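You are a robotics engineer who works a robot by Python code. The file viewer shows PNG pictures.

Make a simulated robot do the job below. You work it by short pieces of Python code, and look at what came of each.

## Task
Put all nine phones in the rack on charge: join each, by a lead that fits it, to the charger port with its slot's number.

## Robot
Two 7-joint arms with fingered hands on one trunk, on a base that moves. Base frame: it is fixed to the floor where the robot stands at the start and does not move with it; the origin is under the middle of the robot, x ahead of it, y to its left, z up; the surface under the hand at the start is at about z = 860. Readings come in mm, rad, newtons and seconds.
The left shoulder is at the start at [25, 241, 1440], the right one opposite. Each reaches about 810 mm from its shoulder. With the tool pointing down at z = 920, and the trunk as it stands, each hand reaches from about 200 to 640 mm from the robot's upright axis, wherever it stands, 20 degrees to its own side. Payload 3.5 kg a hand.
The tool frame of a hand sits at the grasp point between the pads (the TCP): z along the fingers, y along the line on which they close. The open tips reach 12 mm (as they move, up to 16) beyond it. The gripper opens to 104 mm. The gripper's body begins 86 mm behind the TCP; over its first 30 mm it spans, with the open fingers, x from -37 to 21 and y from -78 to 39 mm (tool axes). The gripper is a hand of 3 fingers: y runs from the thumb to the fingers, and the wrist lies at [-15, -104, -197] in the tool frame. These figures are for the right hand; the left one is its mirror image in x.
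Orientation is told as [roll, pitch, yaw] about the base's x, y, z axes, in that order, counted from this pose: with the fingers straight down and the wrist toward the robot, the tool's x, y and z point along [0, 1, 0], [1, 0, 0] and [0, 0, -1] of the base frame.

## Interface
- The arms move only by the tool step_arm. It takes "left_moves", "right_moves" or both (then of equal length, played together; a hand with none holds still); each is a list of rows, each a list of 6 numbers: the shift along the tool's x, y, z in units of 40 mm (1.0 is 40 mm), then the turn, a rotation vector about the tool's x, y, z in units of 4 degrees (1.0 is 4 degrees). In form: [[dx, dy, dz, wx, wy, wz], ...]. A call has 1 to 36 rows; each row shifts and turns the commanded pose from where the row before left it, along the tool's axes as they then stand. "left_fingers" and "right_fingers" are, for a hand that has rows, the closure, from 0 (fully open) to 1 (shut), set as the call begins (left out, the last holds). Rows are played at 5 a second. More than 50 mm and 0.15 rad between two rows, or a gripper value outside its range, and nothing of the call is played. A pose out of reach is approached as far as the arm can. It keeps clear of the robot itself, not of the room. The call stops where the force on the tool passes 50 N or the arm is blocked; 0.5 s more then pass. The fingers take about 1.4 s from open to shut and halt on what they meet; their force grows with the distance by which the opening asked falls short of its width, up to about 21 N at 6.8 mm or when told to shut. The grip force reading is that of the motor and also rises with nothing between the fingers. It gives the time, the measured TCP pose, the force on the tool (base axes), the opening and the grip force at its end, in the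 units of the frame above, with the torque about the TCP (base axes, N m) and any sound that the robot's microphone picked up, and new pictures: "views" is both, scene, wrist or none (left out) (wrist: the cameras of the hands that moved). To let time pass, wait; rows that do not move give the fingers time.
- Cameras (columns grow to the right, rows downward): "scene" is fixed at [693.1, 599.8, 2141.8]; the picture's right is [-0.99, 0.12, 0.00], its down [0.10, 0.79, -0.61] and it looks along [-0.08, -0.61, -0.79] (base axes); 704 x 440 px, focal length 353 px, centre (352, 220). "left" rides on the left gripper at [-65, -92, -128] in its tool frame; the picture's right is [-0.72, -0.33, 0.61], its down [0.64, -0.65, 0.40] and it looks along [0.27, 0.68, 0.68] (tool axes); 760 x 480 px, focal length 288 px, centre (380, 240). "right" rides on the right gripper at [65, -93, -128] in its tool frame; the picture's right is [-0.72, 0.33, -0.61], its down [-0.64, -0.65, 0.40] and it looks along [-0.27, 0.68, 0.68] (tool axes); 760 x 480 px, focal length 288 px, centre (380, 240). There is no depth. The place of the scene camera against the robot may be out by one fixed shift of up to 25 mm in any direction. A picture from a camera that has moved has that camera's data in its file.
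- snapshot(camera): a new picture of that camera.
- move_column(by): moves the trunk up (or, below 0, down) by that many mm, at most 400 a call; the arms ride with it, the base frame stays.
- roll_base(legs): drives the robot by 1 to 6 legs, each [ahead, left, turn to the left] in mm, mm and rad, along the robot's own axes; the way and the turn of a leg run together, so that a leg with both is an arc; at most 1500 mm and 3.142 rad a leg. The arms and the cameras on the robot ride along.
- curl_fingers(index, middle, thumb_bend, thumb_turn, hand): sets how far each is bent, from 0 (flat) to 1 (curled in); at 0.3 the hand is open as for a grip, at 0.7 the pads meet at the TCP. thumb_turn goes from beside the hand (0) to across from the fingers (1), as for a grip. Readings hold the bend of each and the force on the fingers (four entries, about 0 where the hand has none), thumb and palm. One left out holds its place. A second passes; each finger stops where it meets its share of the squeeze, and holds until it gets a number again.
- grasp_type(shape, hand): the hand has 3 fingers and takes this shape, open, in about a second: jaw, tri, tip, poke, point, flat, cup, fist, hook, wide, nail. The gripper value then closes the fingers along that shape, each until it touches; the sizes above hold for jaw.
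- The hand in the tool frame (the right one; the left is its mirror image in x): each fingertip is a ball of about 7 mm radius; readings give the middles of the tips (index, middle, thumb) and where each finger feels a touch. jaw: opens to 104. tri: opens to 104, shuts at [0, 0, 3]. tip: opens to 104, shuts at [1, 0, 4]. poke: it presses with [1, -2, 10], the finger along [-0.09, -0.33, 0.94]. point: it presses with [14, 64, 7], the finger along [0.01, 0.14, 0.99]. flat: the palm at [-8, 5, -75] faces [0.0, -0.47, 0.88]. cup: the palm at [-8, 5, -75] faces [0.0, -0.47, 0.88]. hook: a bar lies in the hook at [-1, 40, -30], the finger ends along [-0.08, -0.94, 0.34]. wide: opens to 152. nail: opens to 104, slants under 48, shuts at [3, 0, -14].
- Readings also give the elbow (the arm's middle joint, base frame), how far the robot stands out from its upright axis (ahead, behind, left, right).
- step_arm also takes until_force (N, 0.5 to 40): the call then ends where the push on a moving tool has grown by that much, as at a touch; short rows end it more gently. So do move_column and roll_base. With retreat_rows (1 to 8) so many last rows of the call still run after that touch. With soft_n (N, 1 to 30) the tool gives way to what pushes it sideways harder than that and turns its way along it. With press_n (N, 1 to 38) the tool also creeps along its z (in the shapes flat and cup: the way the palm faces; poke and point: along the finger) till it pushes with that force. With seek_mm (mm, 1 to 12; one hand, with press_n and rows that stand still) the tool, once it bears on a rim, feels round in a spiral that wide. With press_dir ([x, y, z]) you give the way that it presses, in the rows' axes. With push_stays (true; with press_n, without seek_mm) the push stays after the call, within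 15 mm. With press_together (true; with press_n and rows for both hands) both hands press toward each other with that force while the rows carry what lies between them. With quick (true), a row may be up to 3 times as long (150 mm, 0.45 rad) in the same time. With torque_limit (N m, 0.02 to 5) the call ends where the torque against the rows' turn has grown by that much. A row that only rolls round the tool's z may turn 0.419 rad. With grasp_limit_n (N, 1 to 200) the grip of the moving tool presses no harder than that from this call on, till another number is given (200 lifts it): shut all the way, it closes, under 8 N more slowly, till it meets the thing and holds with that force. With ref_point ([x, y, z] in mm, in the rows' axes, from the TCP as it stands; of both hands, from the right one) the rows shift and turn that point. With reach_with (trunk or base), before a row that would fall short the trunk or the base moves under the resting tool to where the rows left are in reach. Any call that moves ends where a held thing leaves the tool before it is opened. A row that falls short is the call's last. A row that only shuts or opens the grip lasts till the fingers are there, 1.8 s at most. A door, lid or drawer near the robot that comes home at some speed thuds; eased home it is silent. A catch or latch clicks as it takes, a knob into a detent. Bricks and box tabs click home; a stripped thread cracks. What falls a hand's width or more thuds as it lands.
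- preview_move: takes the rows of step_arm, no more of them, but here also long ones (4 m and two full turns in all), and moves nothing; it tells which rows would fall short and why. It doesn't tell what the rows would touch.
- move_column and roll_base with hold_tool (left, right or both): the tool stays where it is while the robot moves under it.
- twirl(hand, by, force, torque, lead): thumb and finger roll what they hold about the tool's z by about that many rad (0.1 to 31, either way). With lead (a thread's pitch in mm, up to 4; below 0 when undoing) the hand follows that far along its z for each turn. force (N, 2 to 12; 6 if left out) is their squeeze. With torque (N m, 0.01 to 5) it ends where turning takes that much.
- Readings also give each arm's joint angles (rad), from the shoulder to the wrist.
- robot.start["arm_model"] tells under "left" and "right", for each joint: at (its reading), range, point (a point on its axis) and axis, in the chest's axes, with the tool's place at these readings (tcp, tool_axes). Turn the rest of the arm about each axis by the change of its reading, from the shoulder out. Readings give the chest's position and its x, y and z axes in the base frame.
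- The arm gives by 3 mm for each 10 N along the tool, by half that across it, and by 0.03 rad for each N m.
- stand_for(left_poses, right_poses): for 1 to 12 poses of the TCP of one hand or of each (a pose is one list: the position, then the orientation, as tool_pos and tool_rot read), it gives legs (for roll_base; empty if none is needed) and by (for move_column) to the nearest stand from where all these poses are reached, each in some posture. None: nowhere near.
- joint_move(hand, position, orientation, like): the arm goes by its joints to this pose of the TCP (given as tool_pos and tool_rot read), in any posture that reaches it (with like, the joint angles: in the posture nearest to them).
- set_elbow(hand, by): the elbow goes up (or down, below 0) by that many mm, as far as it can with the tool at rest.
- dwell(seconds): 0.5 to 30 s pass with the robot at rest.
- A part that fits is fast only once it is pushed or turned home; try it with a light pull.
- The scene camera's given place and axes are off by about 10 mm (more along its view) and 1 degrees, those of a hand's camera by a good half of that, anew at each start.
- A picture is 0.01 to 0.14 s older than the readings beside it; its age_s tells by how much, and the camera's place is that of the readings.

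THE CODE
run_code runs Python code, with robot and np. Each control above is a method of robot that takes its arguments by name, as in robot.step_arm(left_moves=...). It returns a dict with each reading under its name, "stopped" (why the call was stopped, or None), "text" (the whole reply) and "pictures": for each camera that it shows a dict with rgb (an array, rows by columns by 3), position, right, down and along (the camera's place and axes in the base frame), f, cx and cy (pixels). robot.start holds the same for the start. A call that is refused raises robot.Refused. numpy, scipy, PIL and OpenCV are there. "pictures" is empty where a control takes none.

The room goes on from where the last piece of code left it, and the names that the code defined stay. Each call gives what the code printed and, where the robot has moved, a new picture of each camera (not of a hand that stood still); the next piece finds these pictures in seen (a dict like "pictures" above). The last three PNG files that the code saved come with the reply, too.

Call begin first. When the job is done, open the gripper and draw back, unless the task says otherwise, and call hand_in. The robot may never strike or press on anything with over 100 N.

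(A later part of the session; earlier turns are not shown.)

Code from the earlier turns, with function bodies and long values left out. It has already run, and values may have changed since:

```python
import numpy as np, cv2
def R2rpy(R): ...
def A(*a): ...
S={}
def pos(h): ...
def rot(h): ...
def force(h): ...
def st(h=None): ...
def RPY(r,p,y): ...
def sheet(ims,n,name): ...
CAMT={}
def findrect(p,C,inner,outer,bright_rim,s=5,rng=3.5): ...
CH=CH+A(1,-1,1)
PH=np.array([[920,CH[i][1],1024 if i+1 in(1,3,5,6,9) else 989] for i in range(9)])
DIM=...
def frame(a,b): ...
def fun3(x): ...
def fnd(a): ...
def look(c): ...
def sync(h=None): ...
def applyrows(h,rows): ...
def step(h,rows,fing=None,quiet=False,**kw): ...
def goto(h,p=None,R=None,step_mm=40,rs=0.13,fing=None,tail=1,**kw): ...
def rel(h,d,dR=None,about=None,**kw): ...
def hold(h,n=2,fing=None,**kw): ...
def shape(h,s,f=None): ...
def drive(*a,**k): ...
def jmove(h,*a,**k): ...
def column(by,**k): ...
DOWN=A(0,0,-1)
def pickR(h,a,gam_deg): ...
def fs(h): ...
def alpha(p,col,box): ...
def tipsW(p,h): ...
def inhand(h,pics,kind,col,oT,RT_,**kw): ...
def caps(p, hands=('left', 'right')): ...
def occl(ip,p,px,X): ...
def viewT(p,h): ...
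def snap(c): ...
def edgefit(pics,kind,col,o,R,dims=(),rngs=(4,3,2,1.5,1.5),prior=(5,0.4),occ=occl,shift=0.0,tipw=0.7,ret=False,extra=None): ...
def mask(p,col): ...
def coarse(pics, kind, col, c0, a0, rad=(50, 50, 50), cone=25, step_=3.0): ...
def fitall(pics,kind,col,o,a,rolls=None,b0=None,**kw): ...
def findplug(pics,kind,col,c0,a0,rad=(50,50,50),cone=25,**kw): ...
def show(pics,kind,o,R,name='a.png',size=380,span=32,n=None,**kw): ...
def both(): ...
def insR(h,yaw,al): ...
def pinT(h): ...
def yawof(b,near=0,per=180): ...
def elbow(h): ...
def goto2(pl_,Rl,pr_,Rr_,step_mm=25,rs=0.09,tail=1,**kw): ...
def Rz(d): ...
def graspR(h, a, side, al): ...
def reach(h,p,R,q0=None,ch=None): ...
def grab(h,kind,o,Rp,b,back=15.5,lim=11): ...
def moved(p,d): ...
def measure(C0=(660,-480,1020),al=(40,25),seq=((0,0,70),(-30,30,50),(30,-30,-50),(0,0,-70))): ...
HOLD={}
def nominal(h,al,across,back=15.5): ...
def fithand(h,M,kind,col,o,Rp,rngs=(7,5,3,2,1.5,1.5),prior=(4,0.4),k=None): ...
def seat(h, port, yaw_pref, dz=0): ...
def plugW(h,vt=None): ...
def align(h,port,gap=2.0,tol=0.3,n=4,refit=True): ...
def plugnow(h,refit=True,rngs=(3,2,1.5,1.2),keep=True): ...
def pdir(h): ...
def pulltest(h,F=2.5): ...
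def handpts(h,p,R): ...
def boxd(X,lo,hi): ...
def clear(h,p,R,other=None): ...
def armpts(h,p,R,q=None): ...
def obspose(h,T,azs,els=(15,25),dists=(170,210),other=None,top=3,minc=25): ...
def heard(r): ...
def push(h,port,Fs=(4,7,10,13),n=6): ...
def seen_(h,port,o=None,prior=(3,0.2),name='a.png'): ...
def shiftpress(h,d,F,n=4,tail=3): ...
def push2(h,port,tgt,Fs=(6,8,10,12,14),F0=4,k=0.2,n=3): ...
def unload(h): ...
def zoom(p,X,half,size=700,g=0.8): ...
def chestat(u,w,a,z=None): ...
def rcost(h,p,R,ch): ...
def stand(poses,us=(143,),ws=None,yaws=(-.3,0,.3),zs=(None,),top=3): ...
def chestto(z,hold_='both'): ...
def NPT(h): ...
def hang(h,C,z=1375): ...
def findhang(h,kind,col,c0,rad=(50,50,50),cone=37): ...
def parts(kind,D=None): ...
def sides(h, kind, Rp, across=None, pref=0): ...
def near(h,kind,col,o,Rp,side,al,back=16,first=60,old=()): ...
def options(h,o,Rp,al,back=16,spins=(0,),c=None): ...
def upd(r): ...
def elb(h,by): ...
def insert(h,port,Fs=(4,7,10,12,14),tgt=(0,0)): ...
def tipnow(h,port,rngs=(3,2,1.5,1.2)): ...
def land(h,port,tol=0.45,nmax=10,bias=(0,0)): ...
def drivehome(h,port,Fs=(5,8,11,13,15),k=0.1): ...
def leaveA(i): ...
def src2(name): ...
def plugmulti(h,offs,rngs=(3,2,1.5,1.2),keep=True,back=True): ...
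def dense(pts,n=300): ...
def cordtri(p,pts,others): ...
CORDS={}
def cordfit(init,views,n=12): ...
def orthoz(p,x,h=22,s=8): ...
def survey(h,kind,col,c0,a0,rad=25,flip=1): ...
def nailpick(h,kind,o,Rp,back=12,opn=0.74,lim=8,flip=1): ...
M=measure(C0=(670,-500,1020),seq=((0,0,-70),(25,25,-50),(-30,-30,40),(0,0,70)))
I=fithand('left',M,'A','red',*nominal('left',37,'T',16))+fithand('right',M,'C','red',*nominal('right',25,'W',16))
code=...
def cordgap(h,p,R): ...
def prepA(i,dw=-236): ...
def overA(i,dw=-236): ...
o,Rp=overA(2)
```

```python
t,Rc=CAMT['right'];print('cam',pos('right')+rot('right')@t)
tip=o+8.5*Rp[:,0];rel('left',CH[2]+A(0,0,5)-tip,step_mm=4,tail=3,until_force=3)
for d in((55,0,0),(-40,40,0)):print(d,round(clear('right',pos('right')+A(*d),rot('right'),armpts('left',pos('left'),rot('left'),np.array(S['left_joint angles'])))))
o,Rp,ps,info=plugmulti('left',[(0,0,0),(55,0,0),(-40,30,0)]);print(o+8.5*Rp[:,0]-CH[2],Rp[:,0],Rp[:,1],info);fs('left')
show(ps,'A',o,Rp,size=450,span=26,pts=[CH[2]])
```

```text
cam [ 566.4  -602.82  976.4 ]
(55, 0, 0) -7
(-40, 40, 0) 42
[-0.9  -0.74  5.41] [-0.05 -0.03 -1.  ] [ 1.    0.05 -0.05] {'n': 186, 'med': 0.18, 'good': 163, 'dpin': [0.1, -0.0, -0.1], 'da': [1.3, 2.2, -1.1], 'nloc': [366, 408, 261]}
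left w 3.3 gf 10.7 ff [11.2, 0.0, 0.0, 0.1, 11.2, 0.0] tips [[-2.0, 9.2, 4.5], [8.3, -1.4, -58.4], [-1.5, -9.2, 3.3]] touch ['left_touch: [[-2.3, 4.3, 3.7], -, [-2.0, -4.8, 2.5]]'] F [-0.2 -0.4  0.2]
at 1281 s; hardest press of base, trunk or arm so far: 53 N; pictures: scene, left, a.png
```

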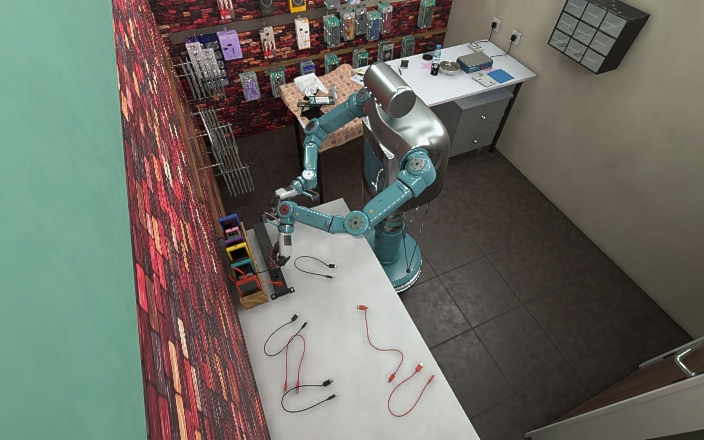

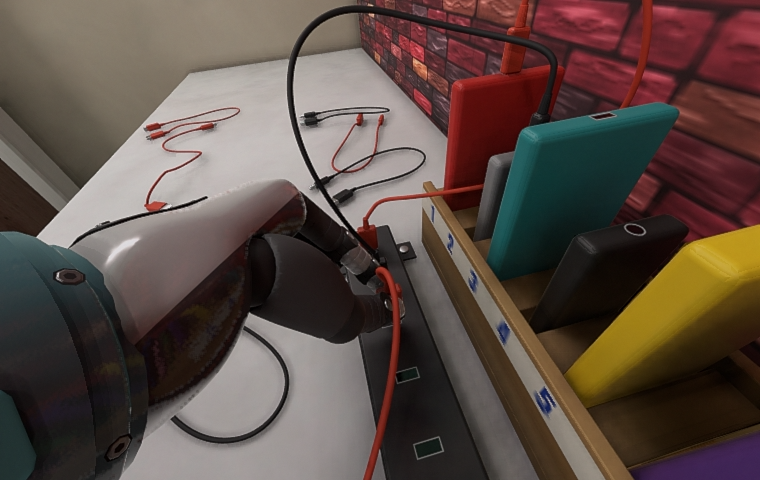

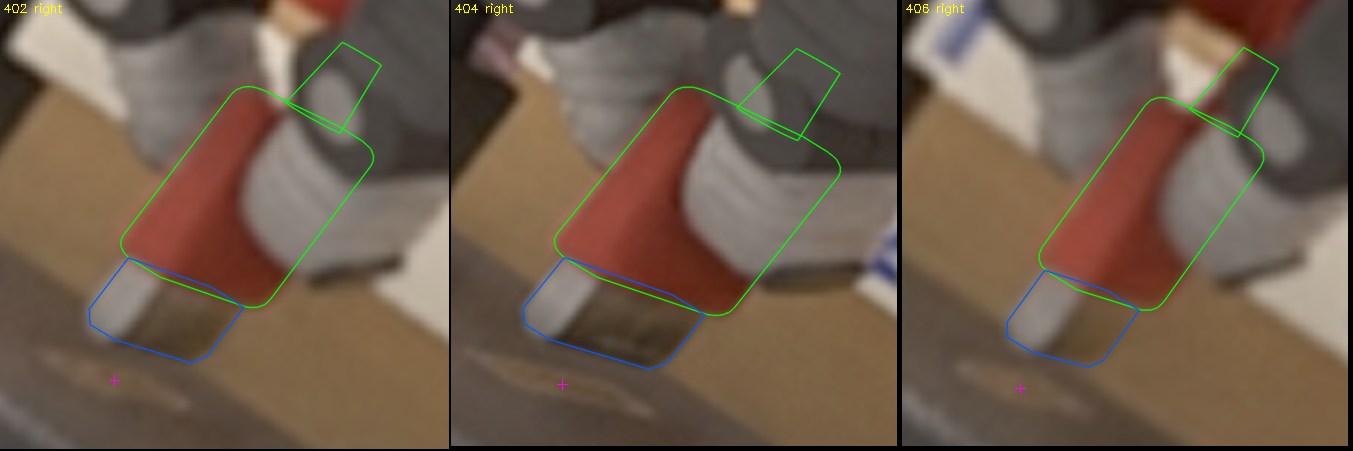

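```python
code='''
def fixtip(h,port,o,Rp,gap):
    H=HOLD[h];tip=o+DIM[H['kind']]['l']*Rp[:,0];bt=Rp[:,1] if H['kind']=='B' else A(np.sign(Rp[0,1]),0,0);dR=frame(DOWN,bt)@Rp.T
    rel(h,port+A(0,0,gap)-tip,dR,about=tip,step_mm=3,rs=0.03,tail=3)
def touchdown(h,port,tol=0.45,n=4):
    for k in range(n):
        e,dR,rv,X=tipnow(h,port);print('pre',e,rv.round(1),X[3].get('good'),X[3].get('dpin'))
        if np.linalg.norm(e[:2])<tol and e[2]<2.2 or k==n-1:break
        rel(h,A(-e[0]*.9,-e[1]*.9,min(0,1.5-e[2])),step_mm=3,tail=3)
    rel(h,A(-e[0]*.5,-e[1]*.5,-max(e[2],0)-3.0),step_mm=0.8,tail=0,until_force=2,quiet=True);hold(h,3,press_n=2.5,press_dir=pdir(h))
    e,dR,rv,X=tipnow(h,port);print('down',e,rv.round(1),X[3].get('good'),'F',force(h).round(1))
    show(X[2],HOLD[h]['kind'],X[0],X[1],size=480,span=24,pts=[port]);return e
'''
open('lib36.py','w').write(code);exec(code)
fixtip('left',CH[2],o,Rp,3.0)
e=touchdown('left',CH[2])
```

```text
pre [ 0.05 -0.66  3.92] [-0.2  1.8 -0.3] 72 [-0.4, 0.0, -0.1]
pre [-0.14 -0.01  0.97] [ 0.4  2.2 -0.1] 62 [0.1, -0.1, 0.2]
down [ 0.78  0.56 -1.5 ] [-0.4  4.1 -0.2] 53 F [-0.6 -0.4  2.7]
at 1285 s; hardest press of base, trunk or arm so far: 53 N; pictures: scene, left, a.png
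```

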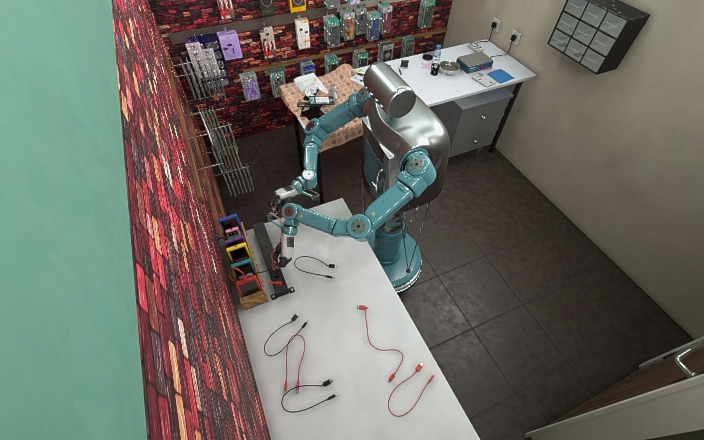

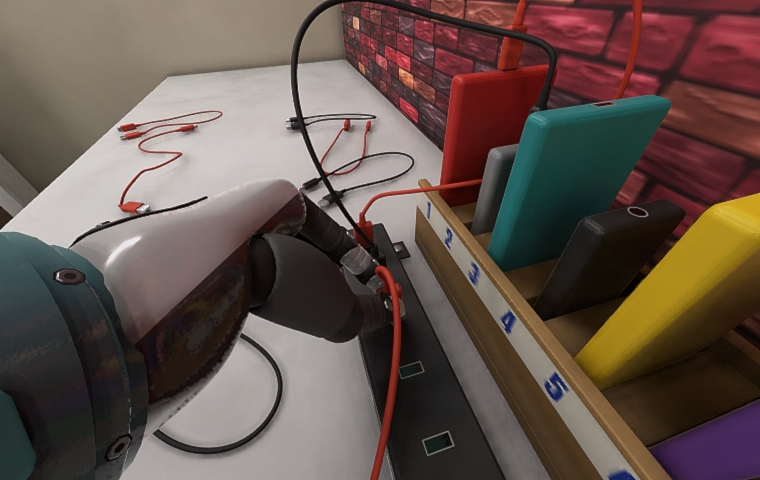

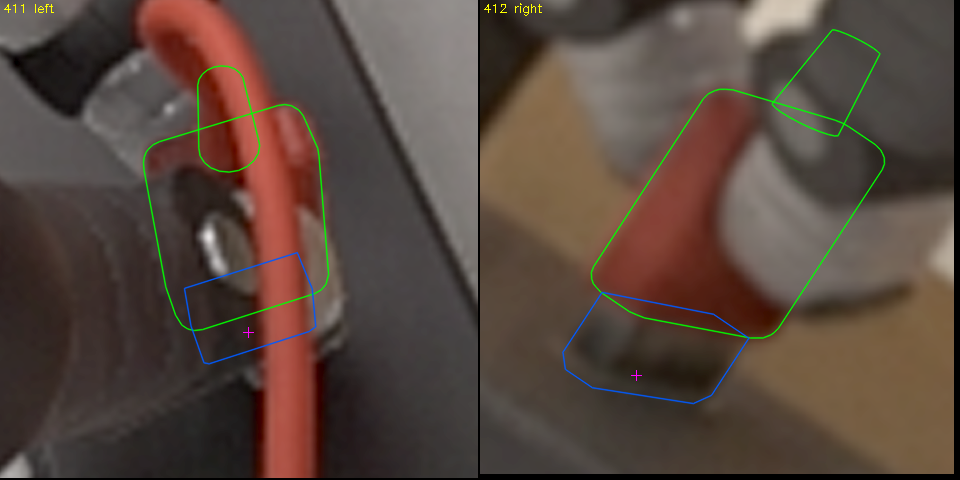

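```python
ok=drivehome('left',CH[2],Fs=(5,8,11,13,15));print(ok);fs('left');o1,R1=seen_('left',CH[2])
```

```text
push 5 tip was [ 1.16  0.9  -1.41] axis [0.08 0.02] F [-0.6 -1.2  4.7] tips [-1.5  7.9  4.8] [-2.1 -8.9  3.3] 11.1 None
push 8 tip was [ 1.59  1.08 -1.79] axis [0.09 0.  ] F [-1.3  0.4  5.6] tips [-1.5  7.9  4.8] [-2.1 -8.9  3.3] 11.6 None
push 11 tip was [ 2.13  1.57 -3.18] axis [0.06 0.03] F [-1.9 -1.1 10.4] tips [-2.   8.7  4.3] [-2.1 -8.9  3.3] 12.1 None
SOUND ['heard: snap']
push 13 tip was [ 2.46  2.2  -4.12] axis [0.03 0.03] F [-1.7 -1.5  9.7] tips [-1.9  8.2  4.7] [-2.1 -8.9  3.3] 11.6 None
True
left w 2.4 gf 10.7 ff [12.1, 0.0, 0.0, 0.0, 14.0, 0.1] tips [[-1.9, 8.2, 4.7], [8.3, -1.4, -58.4], [-2.1, -8.9, 3.3]] touch ['left_touch: [[-2.4, 3.6, 3.6], -, [-2.1, -3.4, 4.6]]'] F [-2.3 -2.  12.3]
by hand [ 2.1  1.6 -0. ] seen [ 6.3  5.1 -0.3] axis [ 0.13 -0.07 -0.99] b [0.99 0.04 0.13] {'n': 34, 'med': 0.13, 'good': 33}
at 1292 s; hardest press of base, trunk or arm so far: 53 N; pictures: scene, left, a.png
```

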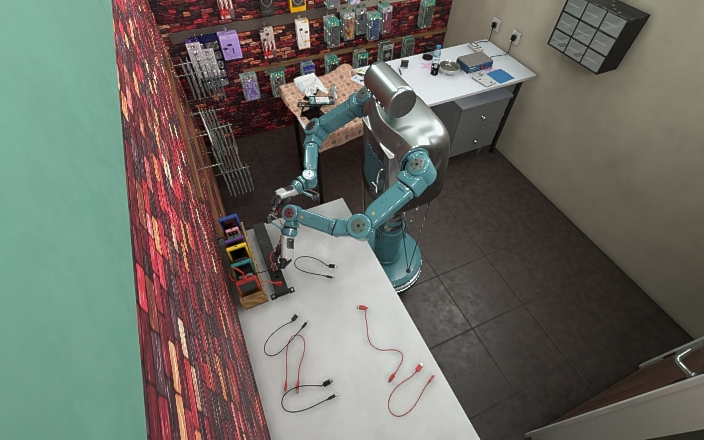

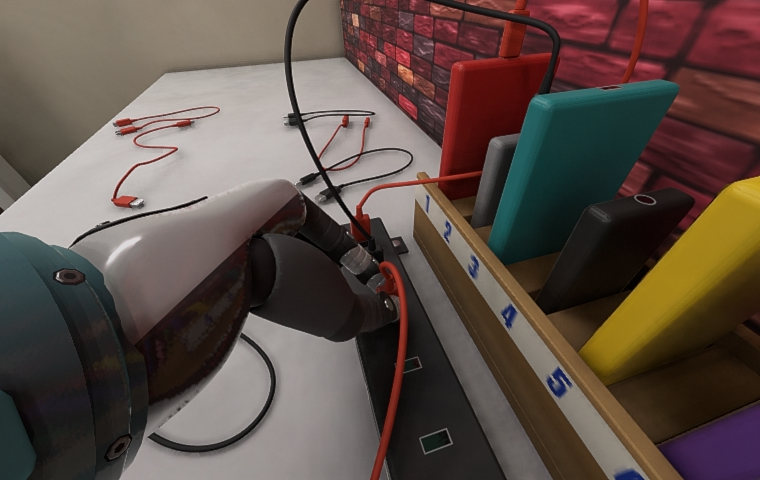

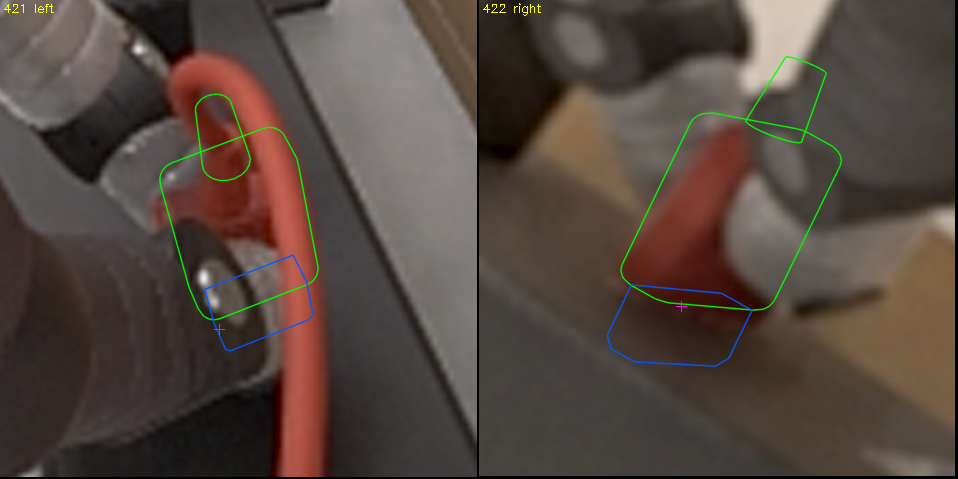

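```python
leaveA(2);w=CH[2][1]
a,b=both();o1,R1,info=edgefit([a,b],'A','red',CH[2],frame(DOWN,A(1,0,0)),prior=(2,0.1),rngs=(4,3,2,1.5,1.2),tipw=0);print(o1-CH[2],R1[:,0],info)
show([a,b],'A',o1,R1,size=420,span=35,pts=[CH[2]]);st()
```

```text
SHORT left [ 2.1   1.47 -8.8 ] stops so far: 2
pull [-2.3 -3.1 -2.9] [3.5 3.7 2.1]
[-0.54 -0.78 -0.3 ] [ 0.46 -0.55  0.3 ]
[-0.22 -0.32  0.67] [-0.03 -0.04 -1.  ] {'n': 160, 'med': 0.17, 'good': 152}
left p [ 739.07 -370.24  945.8 ] rpy [-38.9  -2.2  92.8] F [-0.5 -0.8 -0.3] w 21.1 gf 0.0 q [ 1.1   0.5  -1.21  1.66  0.16 -1.99  2.69]
right p [ 744.22 -617.86  950.8 ] rpy [ 10.  -50.   10.1] F [ 0.5 -0.6  0.3] w 0.2 gf 7.7 q [ 1.    0.41 -1.43  1.64 -0.67 -0.85  1.78]
base [ 144.17 -598.28   -0.05] chest [ 184.34 -601.33 1224.4 ] t 1304.4 stopped None
at 1304 s; hardest press of base, trunk or arm so far: 53 N; pictures: scene, left, a.png
```

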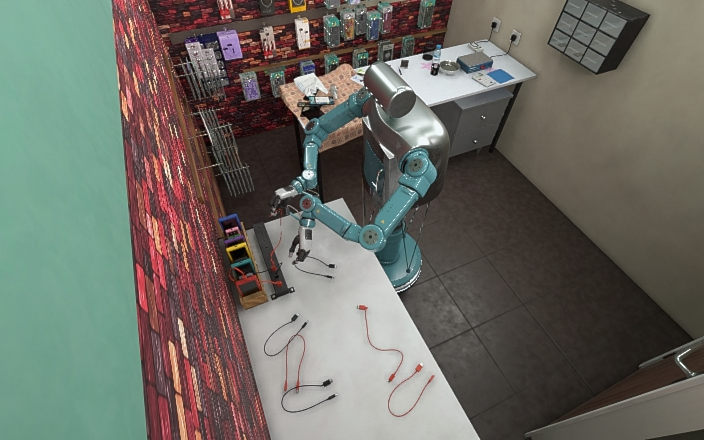

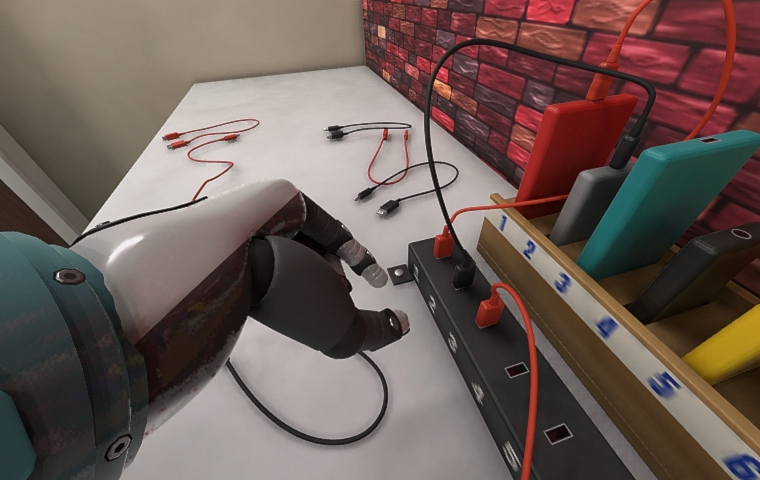

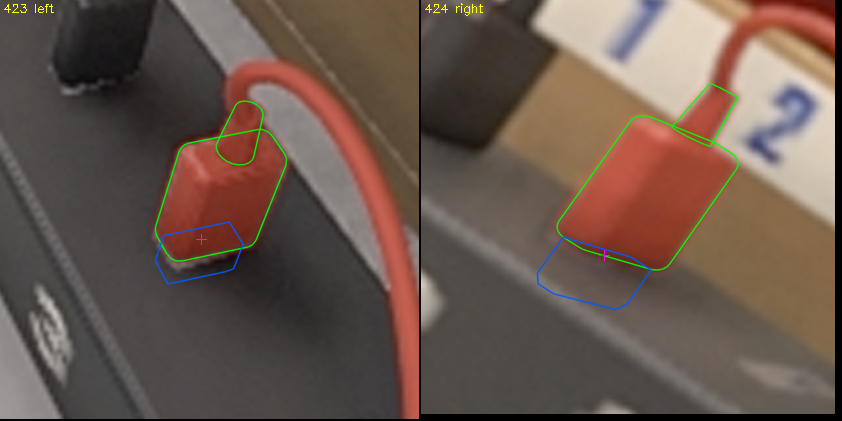

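```python
code='''
def toPhoneStand(i):
    w=CH[i][1]
    goto('left',(690,w+75,1030),RPY(-40,-10,50),step_mm=15,rs=0.08,tail=0);goto('left',(640,w+125,1060),RPY(-25,-10,0),step_mm=20,rs=0.1)
    goto('right',(745,w-150,1040),insR('right',0,24),step_mm=12,rs=0.06)
    drive(143,w+25,0.22,hold_tool='right');chestto(1170);st()
    p,R=seat('right',PH[i],0,0);print(reach('right',p,R),np.degrees(R2rpy(R)).round(),cordgap('right',p,R))
'''
open('lib37.py','w').write(code);exec(code)
toPhoneStand(2)
p,R=seat('right',PH[2],0,5)
OB=obspose('left',PH[2]+A(0,0,10),(150,160,170),els=(12,20,28),dists=(190,220),other=armpts('right',p,R),top=6)
for o_ in OB:print(cordgap('left',*o_))
```

```text
left p [ 530.45   98.55 1058.9 ] rpy [-24.8  -9.9  15.4] F [-0.2 -0.3  0.5] w 21.1 gf 0.1 q [ 1.22  1.67 -0.95  2.07  1.64 -0.74  0.59]
right p [ 744.29 -533.97 1041.5 ] rpy [24.2  0.   0.2] F [ 0.2 -0.3 -0.5] w 0.2 gf 8.1 q [ 1.35  1.2  -0.94  1.93  1.24 -1.18  1.06]
base [ 143.68 -363.19    0.22] chest [ 196.32 -352.19 1171.8 ] t 1321.8 stopped None
{'e': 0.0, 'mg': 0.75, 'j': 1, 'q': array([ 1.64,  0.35, -1.09,  0.8 ,  1.01, -1.1 ,  0.9 ]), 'el': array([ 571., -596., 1156.]), 'wr': array([ 810., -463., 1216.])} [24.  0. -8.] {2: 29}
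obs az,el,D,clear (160, 20, 190) 29 [ 907. -253. 1021.] [-11. -31.   9.] 0.3 [ 463. -106. 1127.]
obs az,el,D,clear (150, 28, 220) 41 [ 888. -242. 1018.] [-18. -17.   8.] 0.35 [ 464.  -91. 1144.]
obs az,el,D,clear (150, 12, 190) 30 [ 935. -252. 1027.] [ -8. -41.  -4.] 0.22 [ 462. -128. 1124.]
obs az,el,D,clear (170, 28, 190) 38 [ 924. -281. 1094.] [ -2. -45.   2.] 0.2 [ 464. -134. 1141.]
obs az,el,D,clear (160, 20, 190) 38 [ 921. -254. 1060.] [ 11. -37. -10.] 0.24 [ 465. -122. 1145.]
obs az,el,D,clear (160, 12, 190) 32 [ 914. -251. 1032.] [ -5. -42.   3.] 0.33 [ 458.  -98. 1101.]
{2: 8}
{2: 29}
{2: 11}
{2: 14}
{2: 17}
{2: 9}
at 1322 s; hardest press of base, trunk or arm so far: 53 N; pictures: scene, right, left
```

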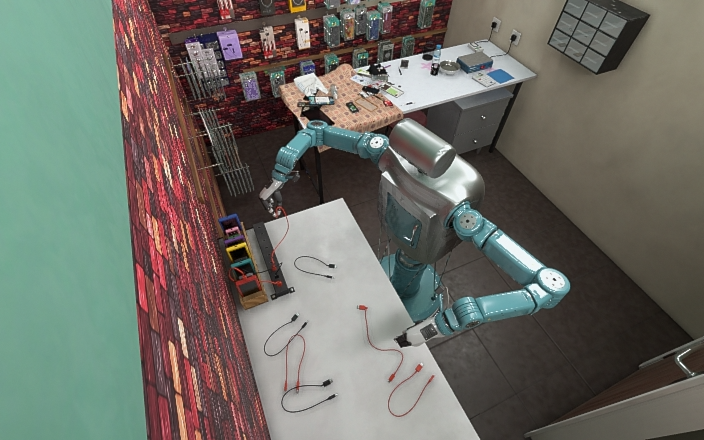

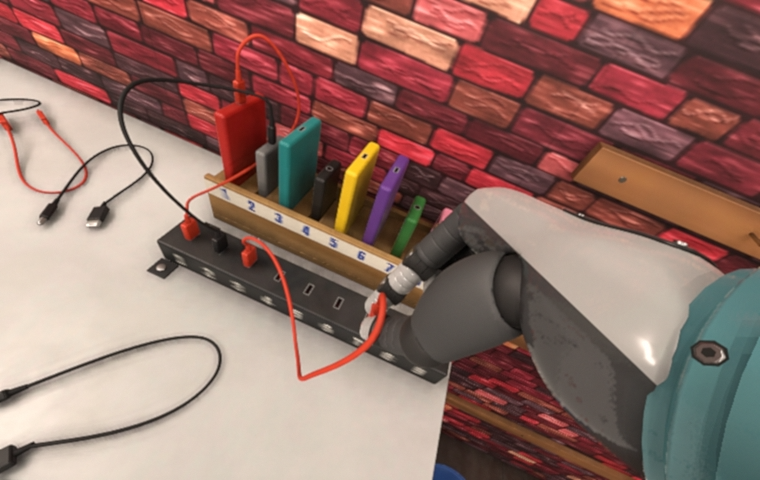

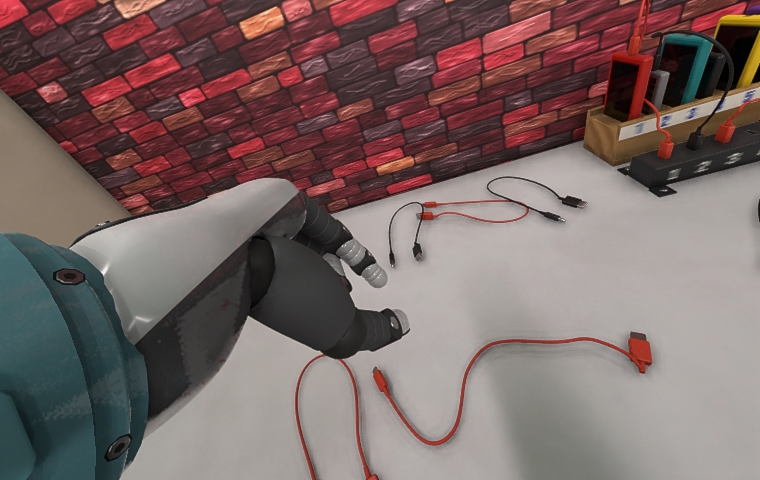

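```python
goto('left',(700,-120,1040),RPY(-25,-20,-10),step_mm=30,tail=0)
Rr=insR('right',0,10)
print(reach('right',(790,-340,1200),Rr))
goto('right',(770,-440,1130),Rr,step_mm=12,rs=0.06,tail=0)
r=goto('right',(790,-345,1190),Rr,step_mm=6,tail=2,until_force=2);print(force('right'));s1=snap('left');fs('right')
sheet([zoom(s1,A(810,-370,1050),170,600)],1,'a.png')
```

```text
{'e': 0.0, 'mg': 0.35, 'j': 5, 'q': array([ 1.95,  0.33, -1.13,  1.2 ,  1.08, -1.66,  1.03]), 'el': array([ 561., -593., 1245.]), 'wr': array([ 686., -389., 1392.])}
[-0.39 -0.62 -0.2 ]
right w 0.2 gf 8.6 ff [9.6, 0.1, 0.1, 0.1, 9.5, 0.1] tips [[2.9, 2.4, 3.3], [-9.7, -1.3, -58.5], [-1.9, -12.4, 2.7]] touch ['right_touch: [[2.4, 2.3, 4.1], -, [-2.2, -9.3, 2.8]]'] F [-0.4 -0.6 -0.2]
at 1332 s; hardest press of base, trunk or arm so far: 53 N; pictures: scene, right, left, a.png
```

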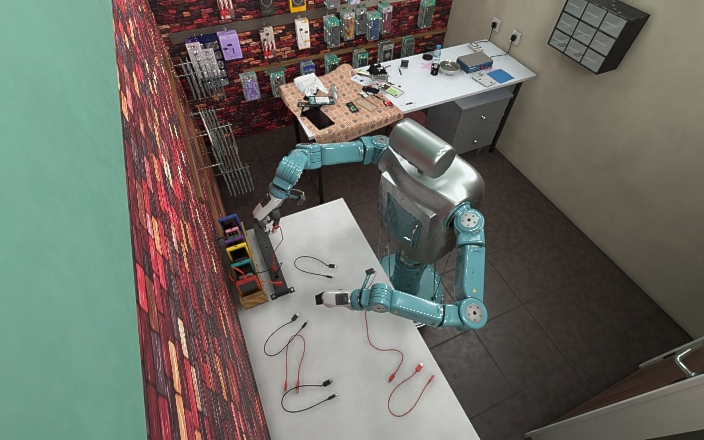

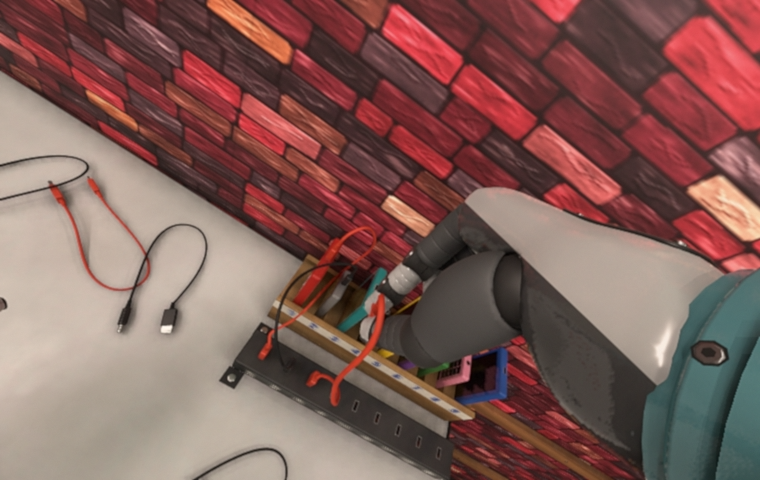

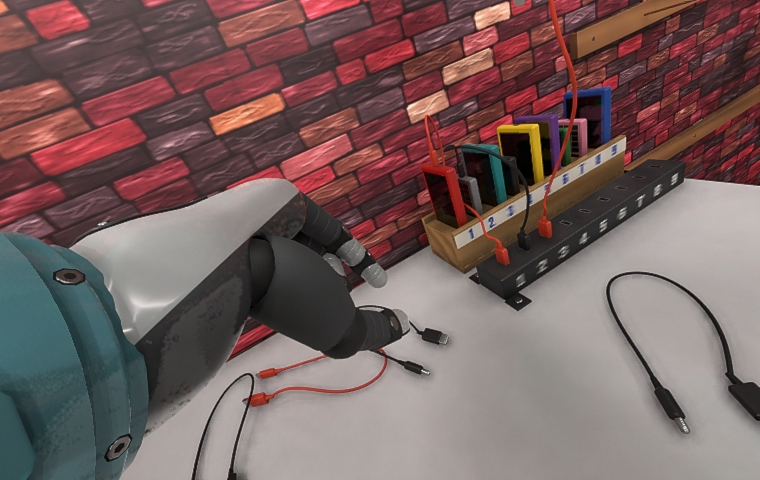

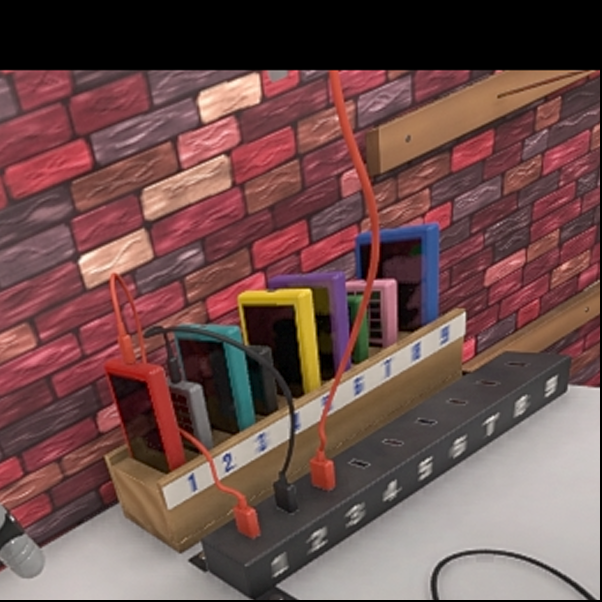

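```python
W=(((800,-345,1190),insR('right',-45,15)),((880,-365,1130),insR('right',-50,22)),((905,-378,1095),insR('right',-30,24)))
print([(reach('right',*w)['e'],reach('right',*w)['mg']) for w in W])
SS=[]
for w_ in W:goto('right',*w_,step_mm=10,rs=0.06,tail=1);SS.append(snap('left'))
p,R=seat('right',PH[2],0,35);goto('right',p,R,step_mm=8,rs=0.05,tail=3);SS.append(look('left'));fs('right')
sheet([zoom(s,A(830,-370,1030),120,400) for s in SS],4,'a.png')
```

```text
[(0.0, 0.04), (0.0, 0.32), (0.0, 0.59)]
right w 0.2 gf 8.2 ff [9.5, 0.1, 0.0, 0.0, 9.5, 0.0] tips [[2.9, 2.4, 3.3], [-9.7, -1.3, -58.5], [-1.9, -12.4, 2.7]] touch ['right_touch: [[1.7, 2.2, 3.9], -, [-1.9, -9.2, 2.9]]'] F [ 0.4 -0.2  0.4]
at 1343 s; hardest press of base, trunk or arm so far: 53 N; pictures: scene, right, a.png
```

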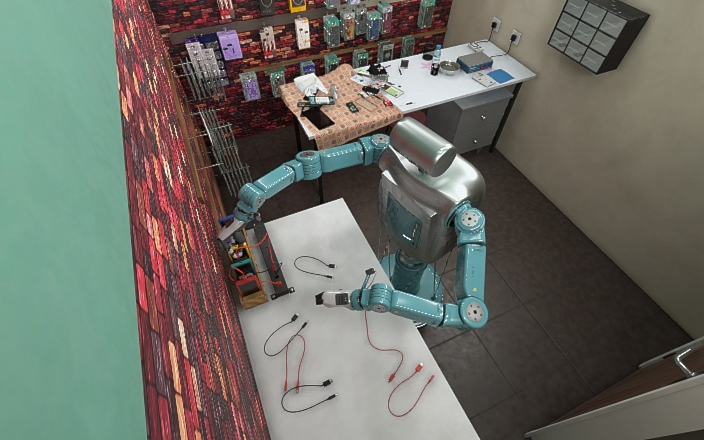

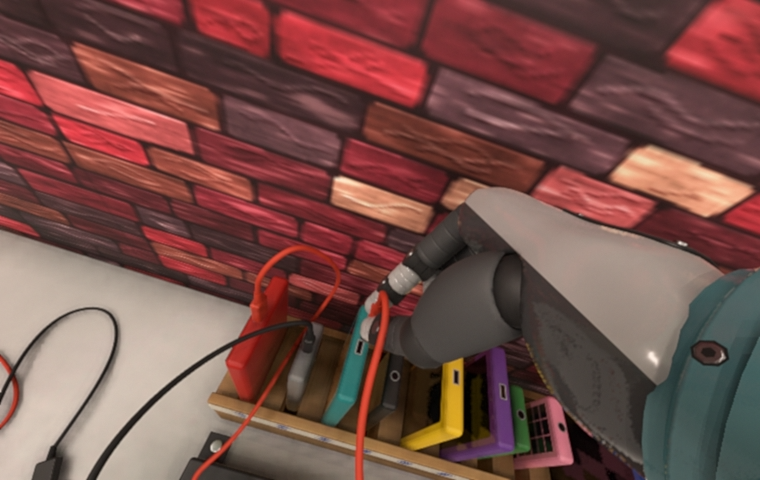

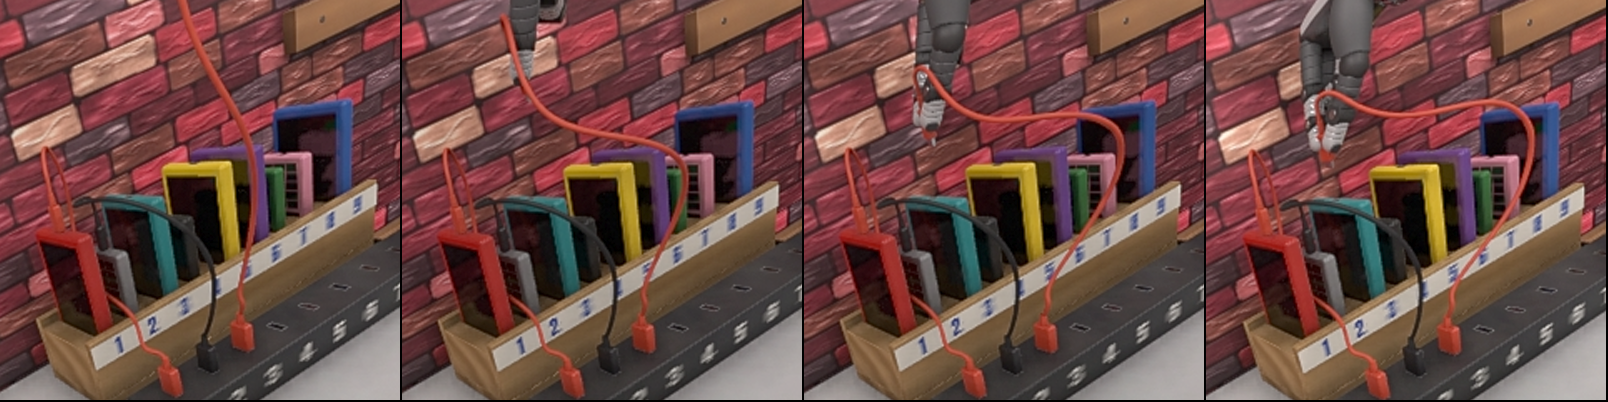

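```python
goto('left',(850,-170,1030),OB[1][1],step_mm=20,tail=0);goto('left',*OB[1],step_mm=12,tail=2)
o,Rp,ps,info=plugnow('right',rngs=(5,3,2,1.5,1.2));print(o-PH[2],Rp[:,0],Rp[:,1],info)
fixtip('right',PH[2],o,Rp,6.0)
o,Rp,ps,info=plugmulti('right',[(0,0,0),(0,10,-45),(10,45,-20)]);print(o+6.6*Rp[:,0]-PH[2],Rp[:,0],Rp[:,1],info);fs('right')
show(ps,'C',o,Rp,size=450,span=22,pts=[PH[2]])
```

```text
[ 0.11  0.37 35.24] [ 0.   -0.05 -1.  ] [ 1.    0.05 -0.  ] {'n': 66, 'med': 0.24, 'good': 52, 'dpin': [0.3, -0.1, 0.0], 'da': [1.2, -3.1, -3.2], 'nloc': (151, 208)}
[ 0.08 -0.69  6.7 ] [ 0.06 -0.04 -1.  ] [1.   0.07 0.06] {'n': 241, 'med': 0.22, 'good': 193, 'dpin': [0.3, -0.4, 0.1], 'da': [-1.9, -1.6, -5.1], 'nloc': [193, 162, 170]}
right w 0.2 gf 7.4 ff [9.5, 0.1, 0.0, 0.0, 9.4, 0.0] tips [[2.9, 2.4, 3.3], [-9.7, -1.3, -58.5], [-1.9, -12.4, 2.7]] touch ['right_touch: [[1.9, 2.3, 4.1], -, [-2.2, -9.5, 2.3]]'] F [-0.8 -0.4 -0.6]
at 1353 s; hardest press of base, trunk or arm so far: 53 N; pictures: scene, right, left, a.png
```

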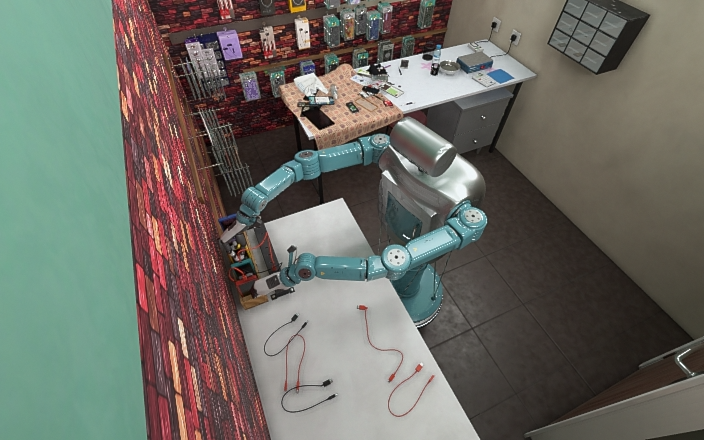

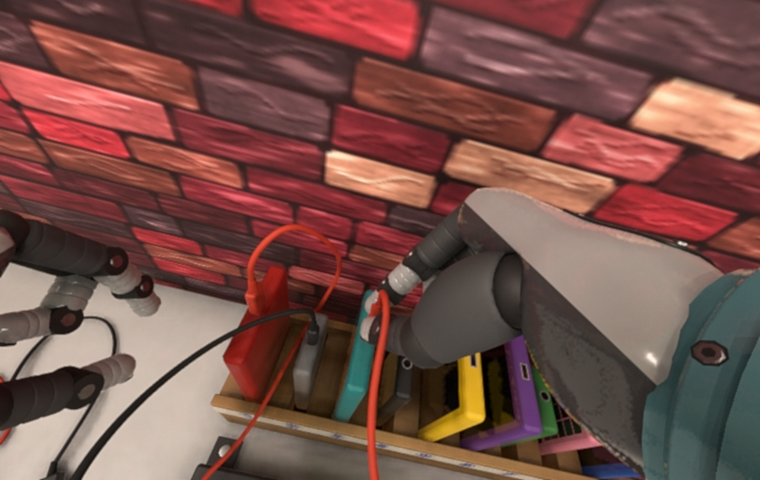

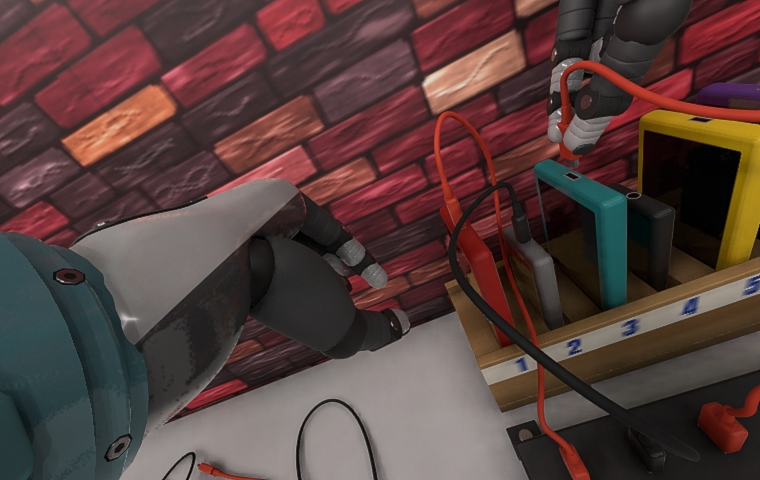

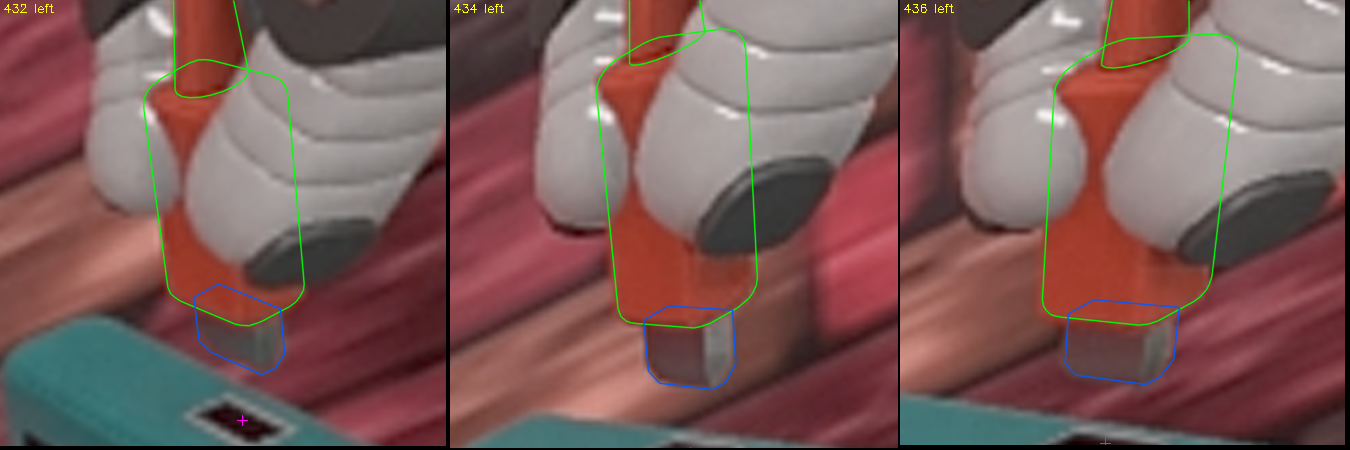

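```python
rel('left',(10,35,-10),step_mm=15)
fixtip('right',PH[2],o,Rp,3.0)
o,Rp,ps,info=plugmulti('right',[(0,0,0),(0,-25,-30),(-5,-30,25)]);print(o+6.6*Rp[:,0]-PH[2],Rp[:,0],Rp[:,1],info);fs('right')
show(ps,'C',o,Rp,size=450,span=22,pts=[PH[2]])
print([findrect(p,PH[2],(9,3.3),(11,5.3),True,rng=2) for p in ps])
```

```text
[0.25 0.81 2.77] [-0.  0. -1.] [ 1. -0. -0.] {'n': 242, 'med': 0.18, 'good': 204, 'dpin': [0.2, -0.5, -0.1], 'da': [0.2, -0.0, 0.1], 'nloc': [188, 141, 217]}
right w 0.2 gf 8.1 ff [9.5, 0.0, 0.0, 0.0, 9.5, 0.0] tips [[2.9, 2.4, 3.3], [-9.7, -1.3, -58.5], [-1.9, -12.4, 2.7]] touch ['right_touch: [[1.8, 2.2, 4.7], -, [-1.8, -9.0, 3.6]]'] F [-0.2 -0.7  0.1]
[(array([ 921.72, -381.79, 1022.96]), np.float32(0.93019664)), (array([ 921.72, -381.99, 1022.96]), np.float32(0.91463757)), (array([ 921.92, -381.79, 1022.96]), np.float32(0.9170318))]
at 1360 s; hardest press of base, trunk or arm so far: 53 N; pictures: scene, right, left, a.png
```

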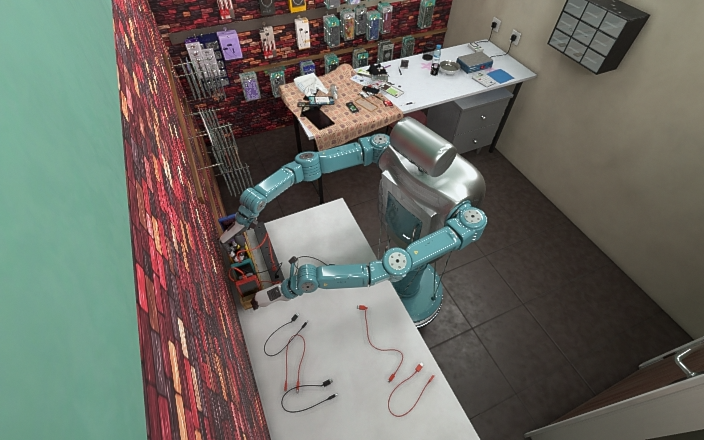

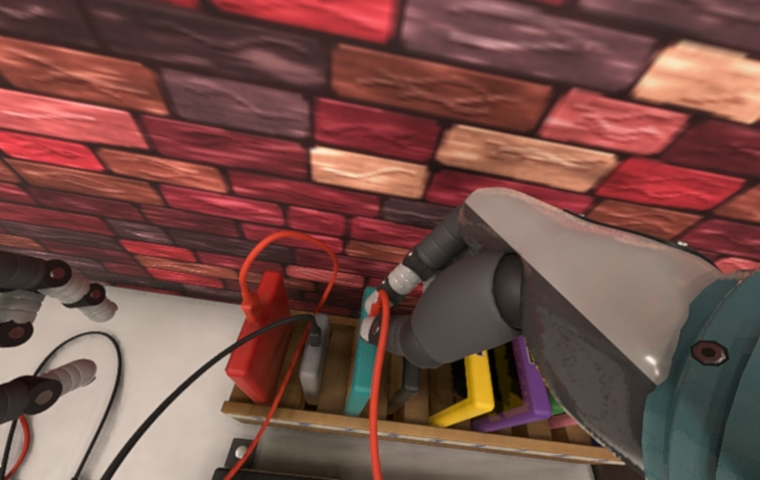

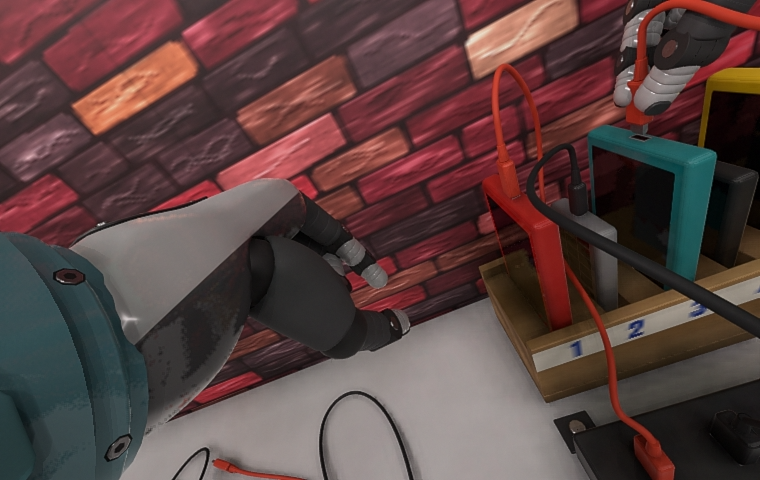

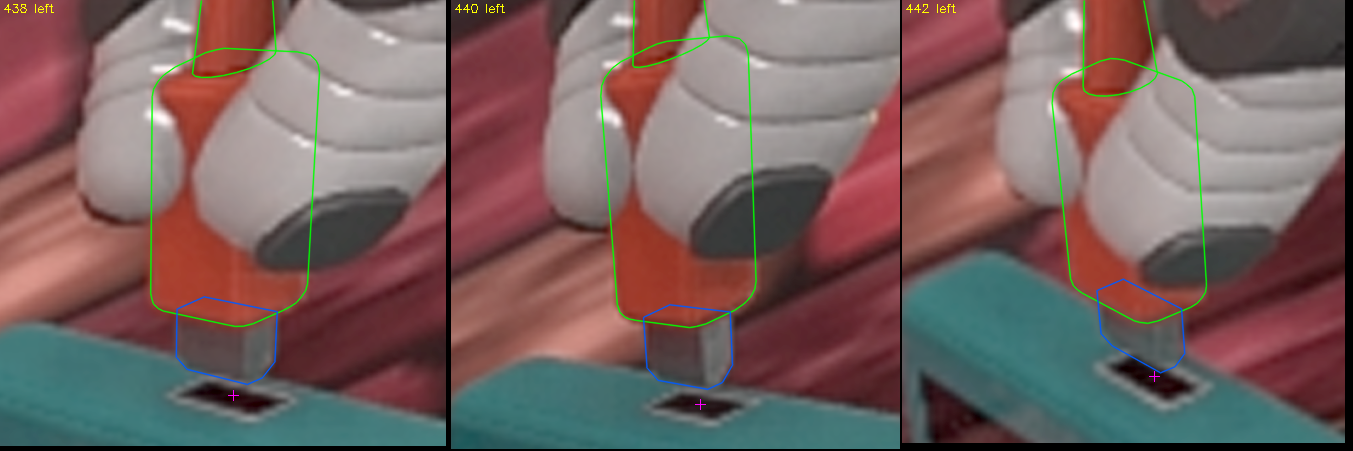

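```python
print(PH[2]);port=A(921.8,-381.86,PH[2][2])
rel('right',port+A(0,0,1.8)-(o+6.6*Rp[:,0]),step_mm=3,tail=3)
e=touchdown('right',port,tol=0.35)
```

```text
[ 921.72 -382.09 1022.96]
pre [-0.92  0.38  2.12] [-1.8 -1.5  1.9] 72 [0.2, -0.2, -0.2]
pre [0.06 0.14 1.17] [-0.8 -0.6  0.9] 76 [0.2, -0.3, -0.1]
down [-0.02  0.43  0.59] [-0.4 -1.2  0.9] 62 F [-0.8  0.8  1.4]
at 1364 s; hardest press of base, trunk or arm so far: 53 N; pictures: scene, right, a.png
```

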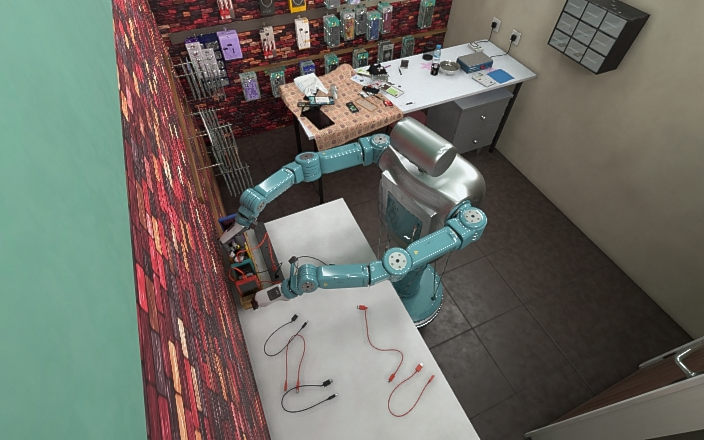

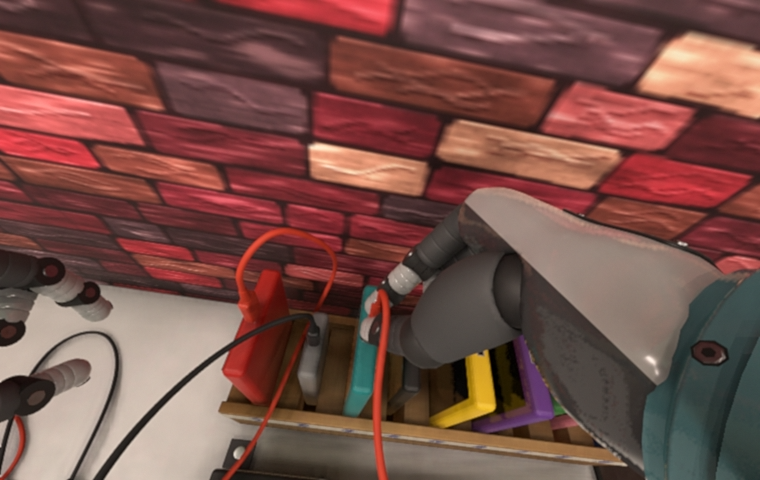

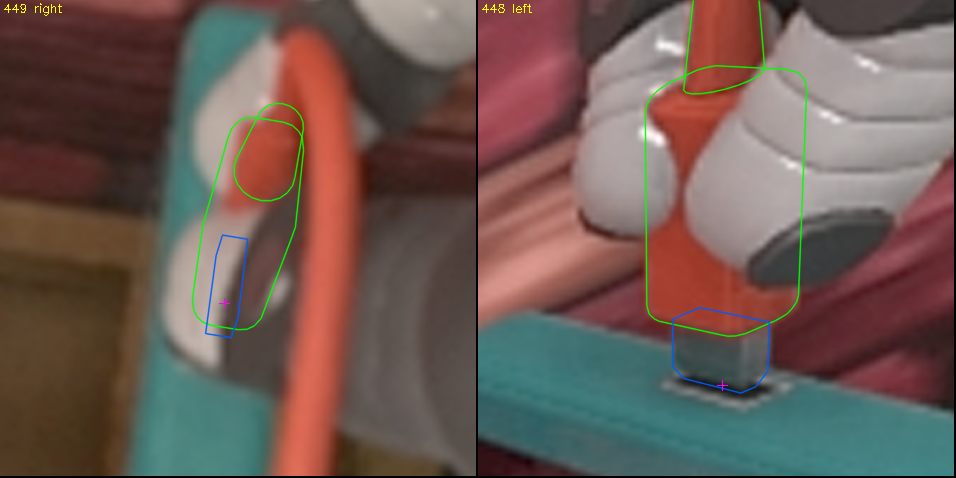

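```python
shiftpress('right',A(0,-0.3,0),3,n=2,tail=5)
e,dR,rv,X=tipnow('right',port);print(e,rv.round(1),X[3],force('right'))
show(X[2],'C',X[0],X[1],size=480,span=24,pts=[port])
```

```text
[-0.49  0.88  0.71] [-3.3 -1.1  1.5] {'n': 85, 'med': 0.26, 'good': 64, 'dpin': [-0.2, -0.4, -0.5], 'da': [0.4, 2.8, 0.6], 'nloc': (123, 175)} [ 0.6  -0.07  3.3 ]
at 1366 s; hardest press of base, trunk or arm so far: 53 N; pictures: scene, a.png
```

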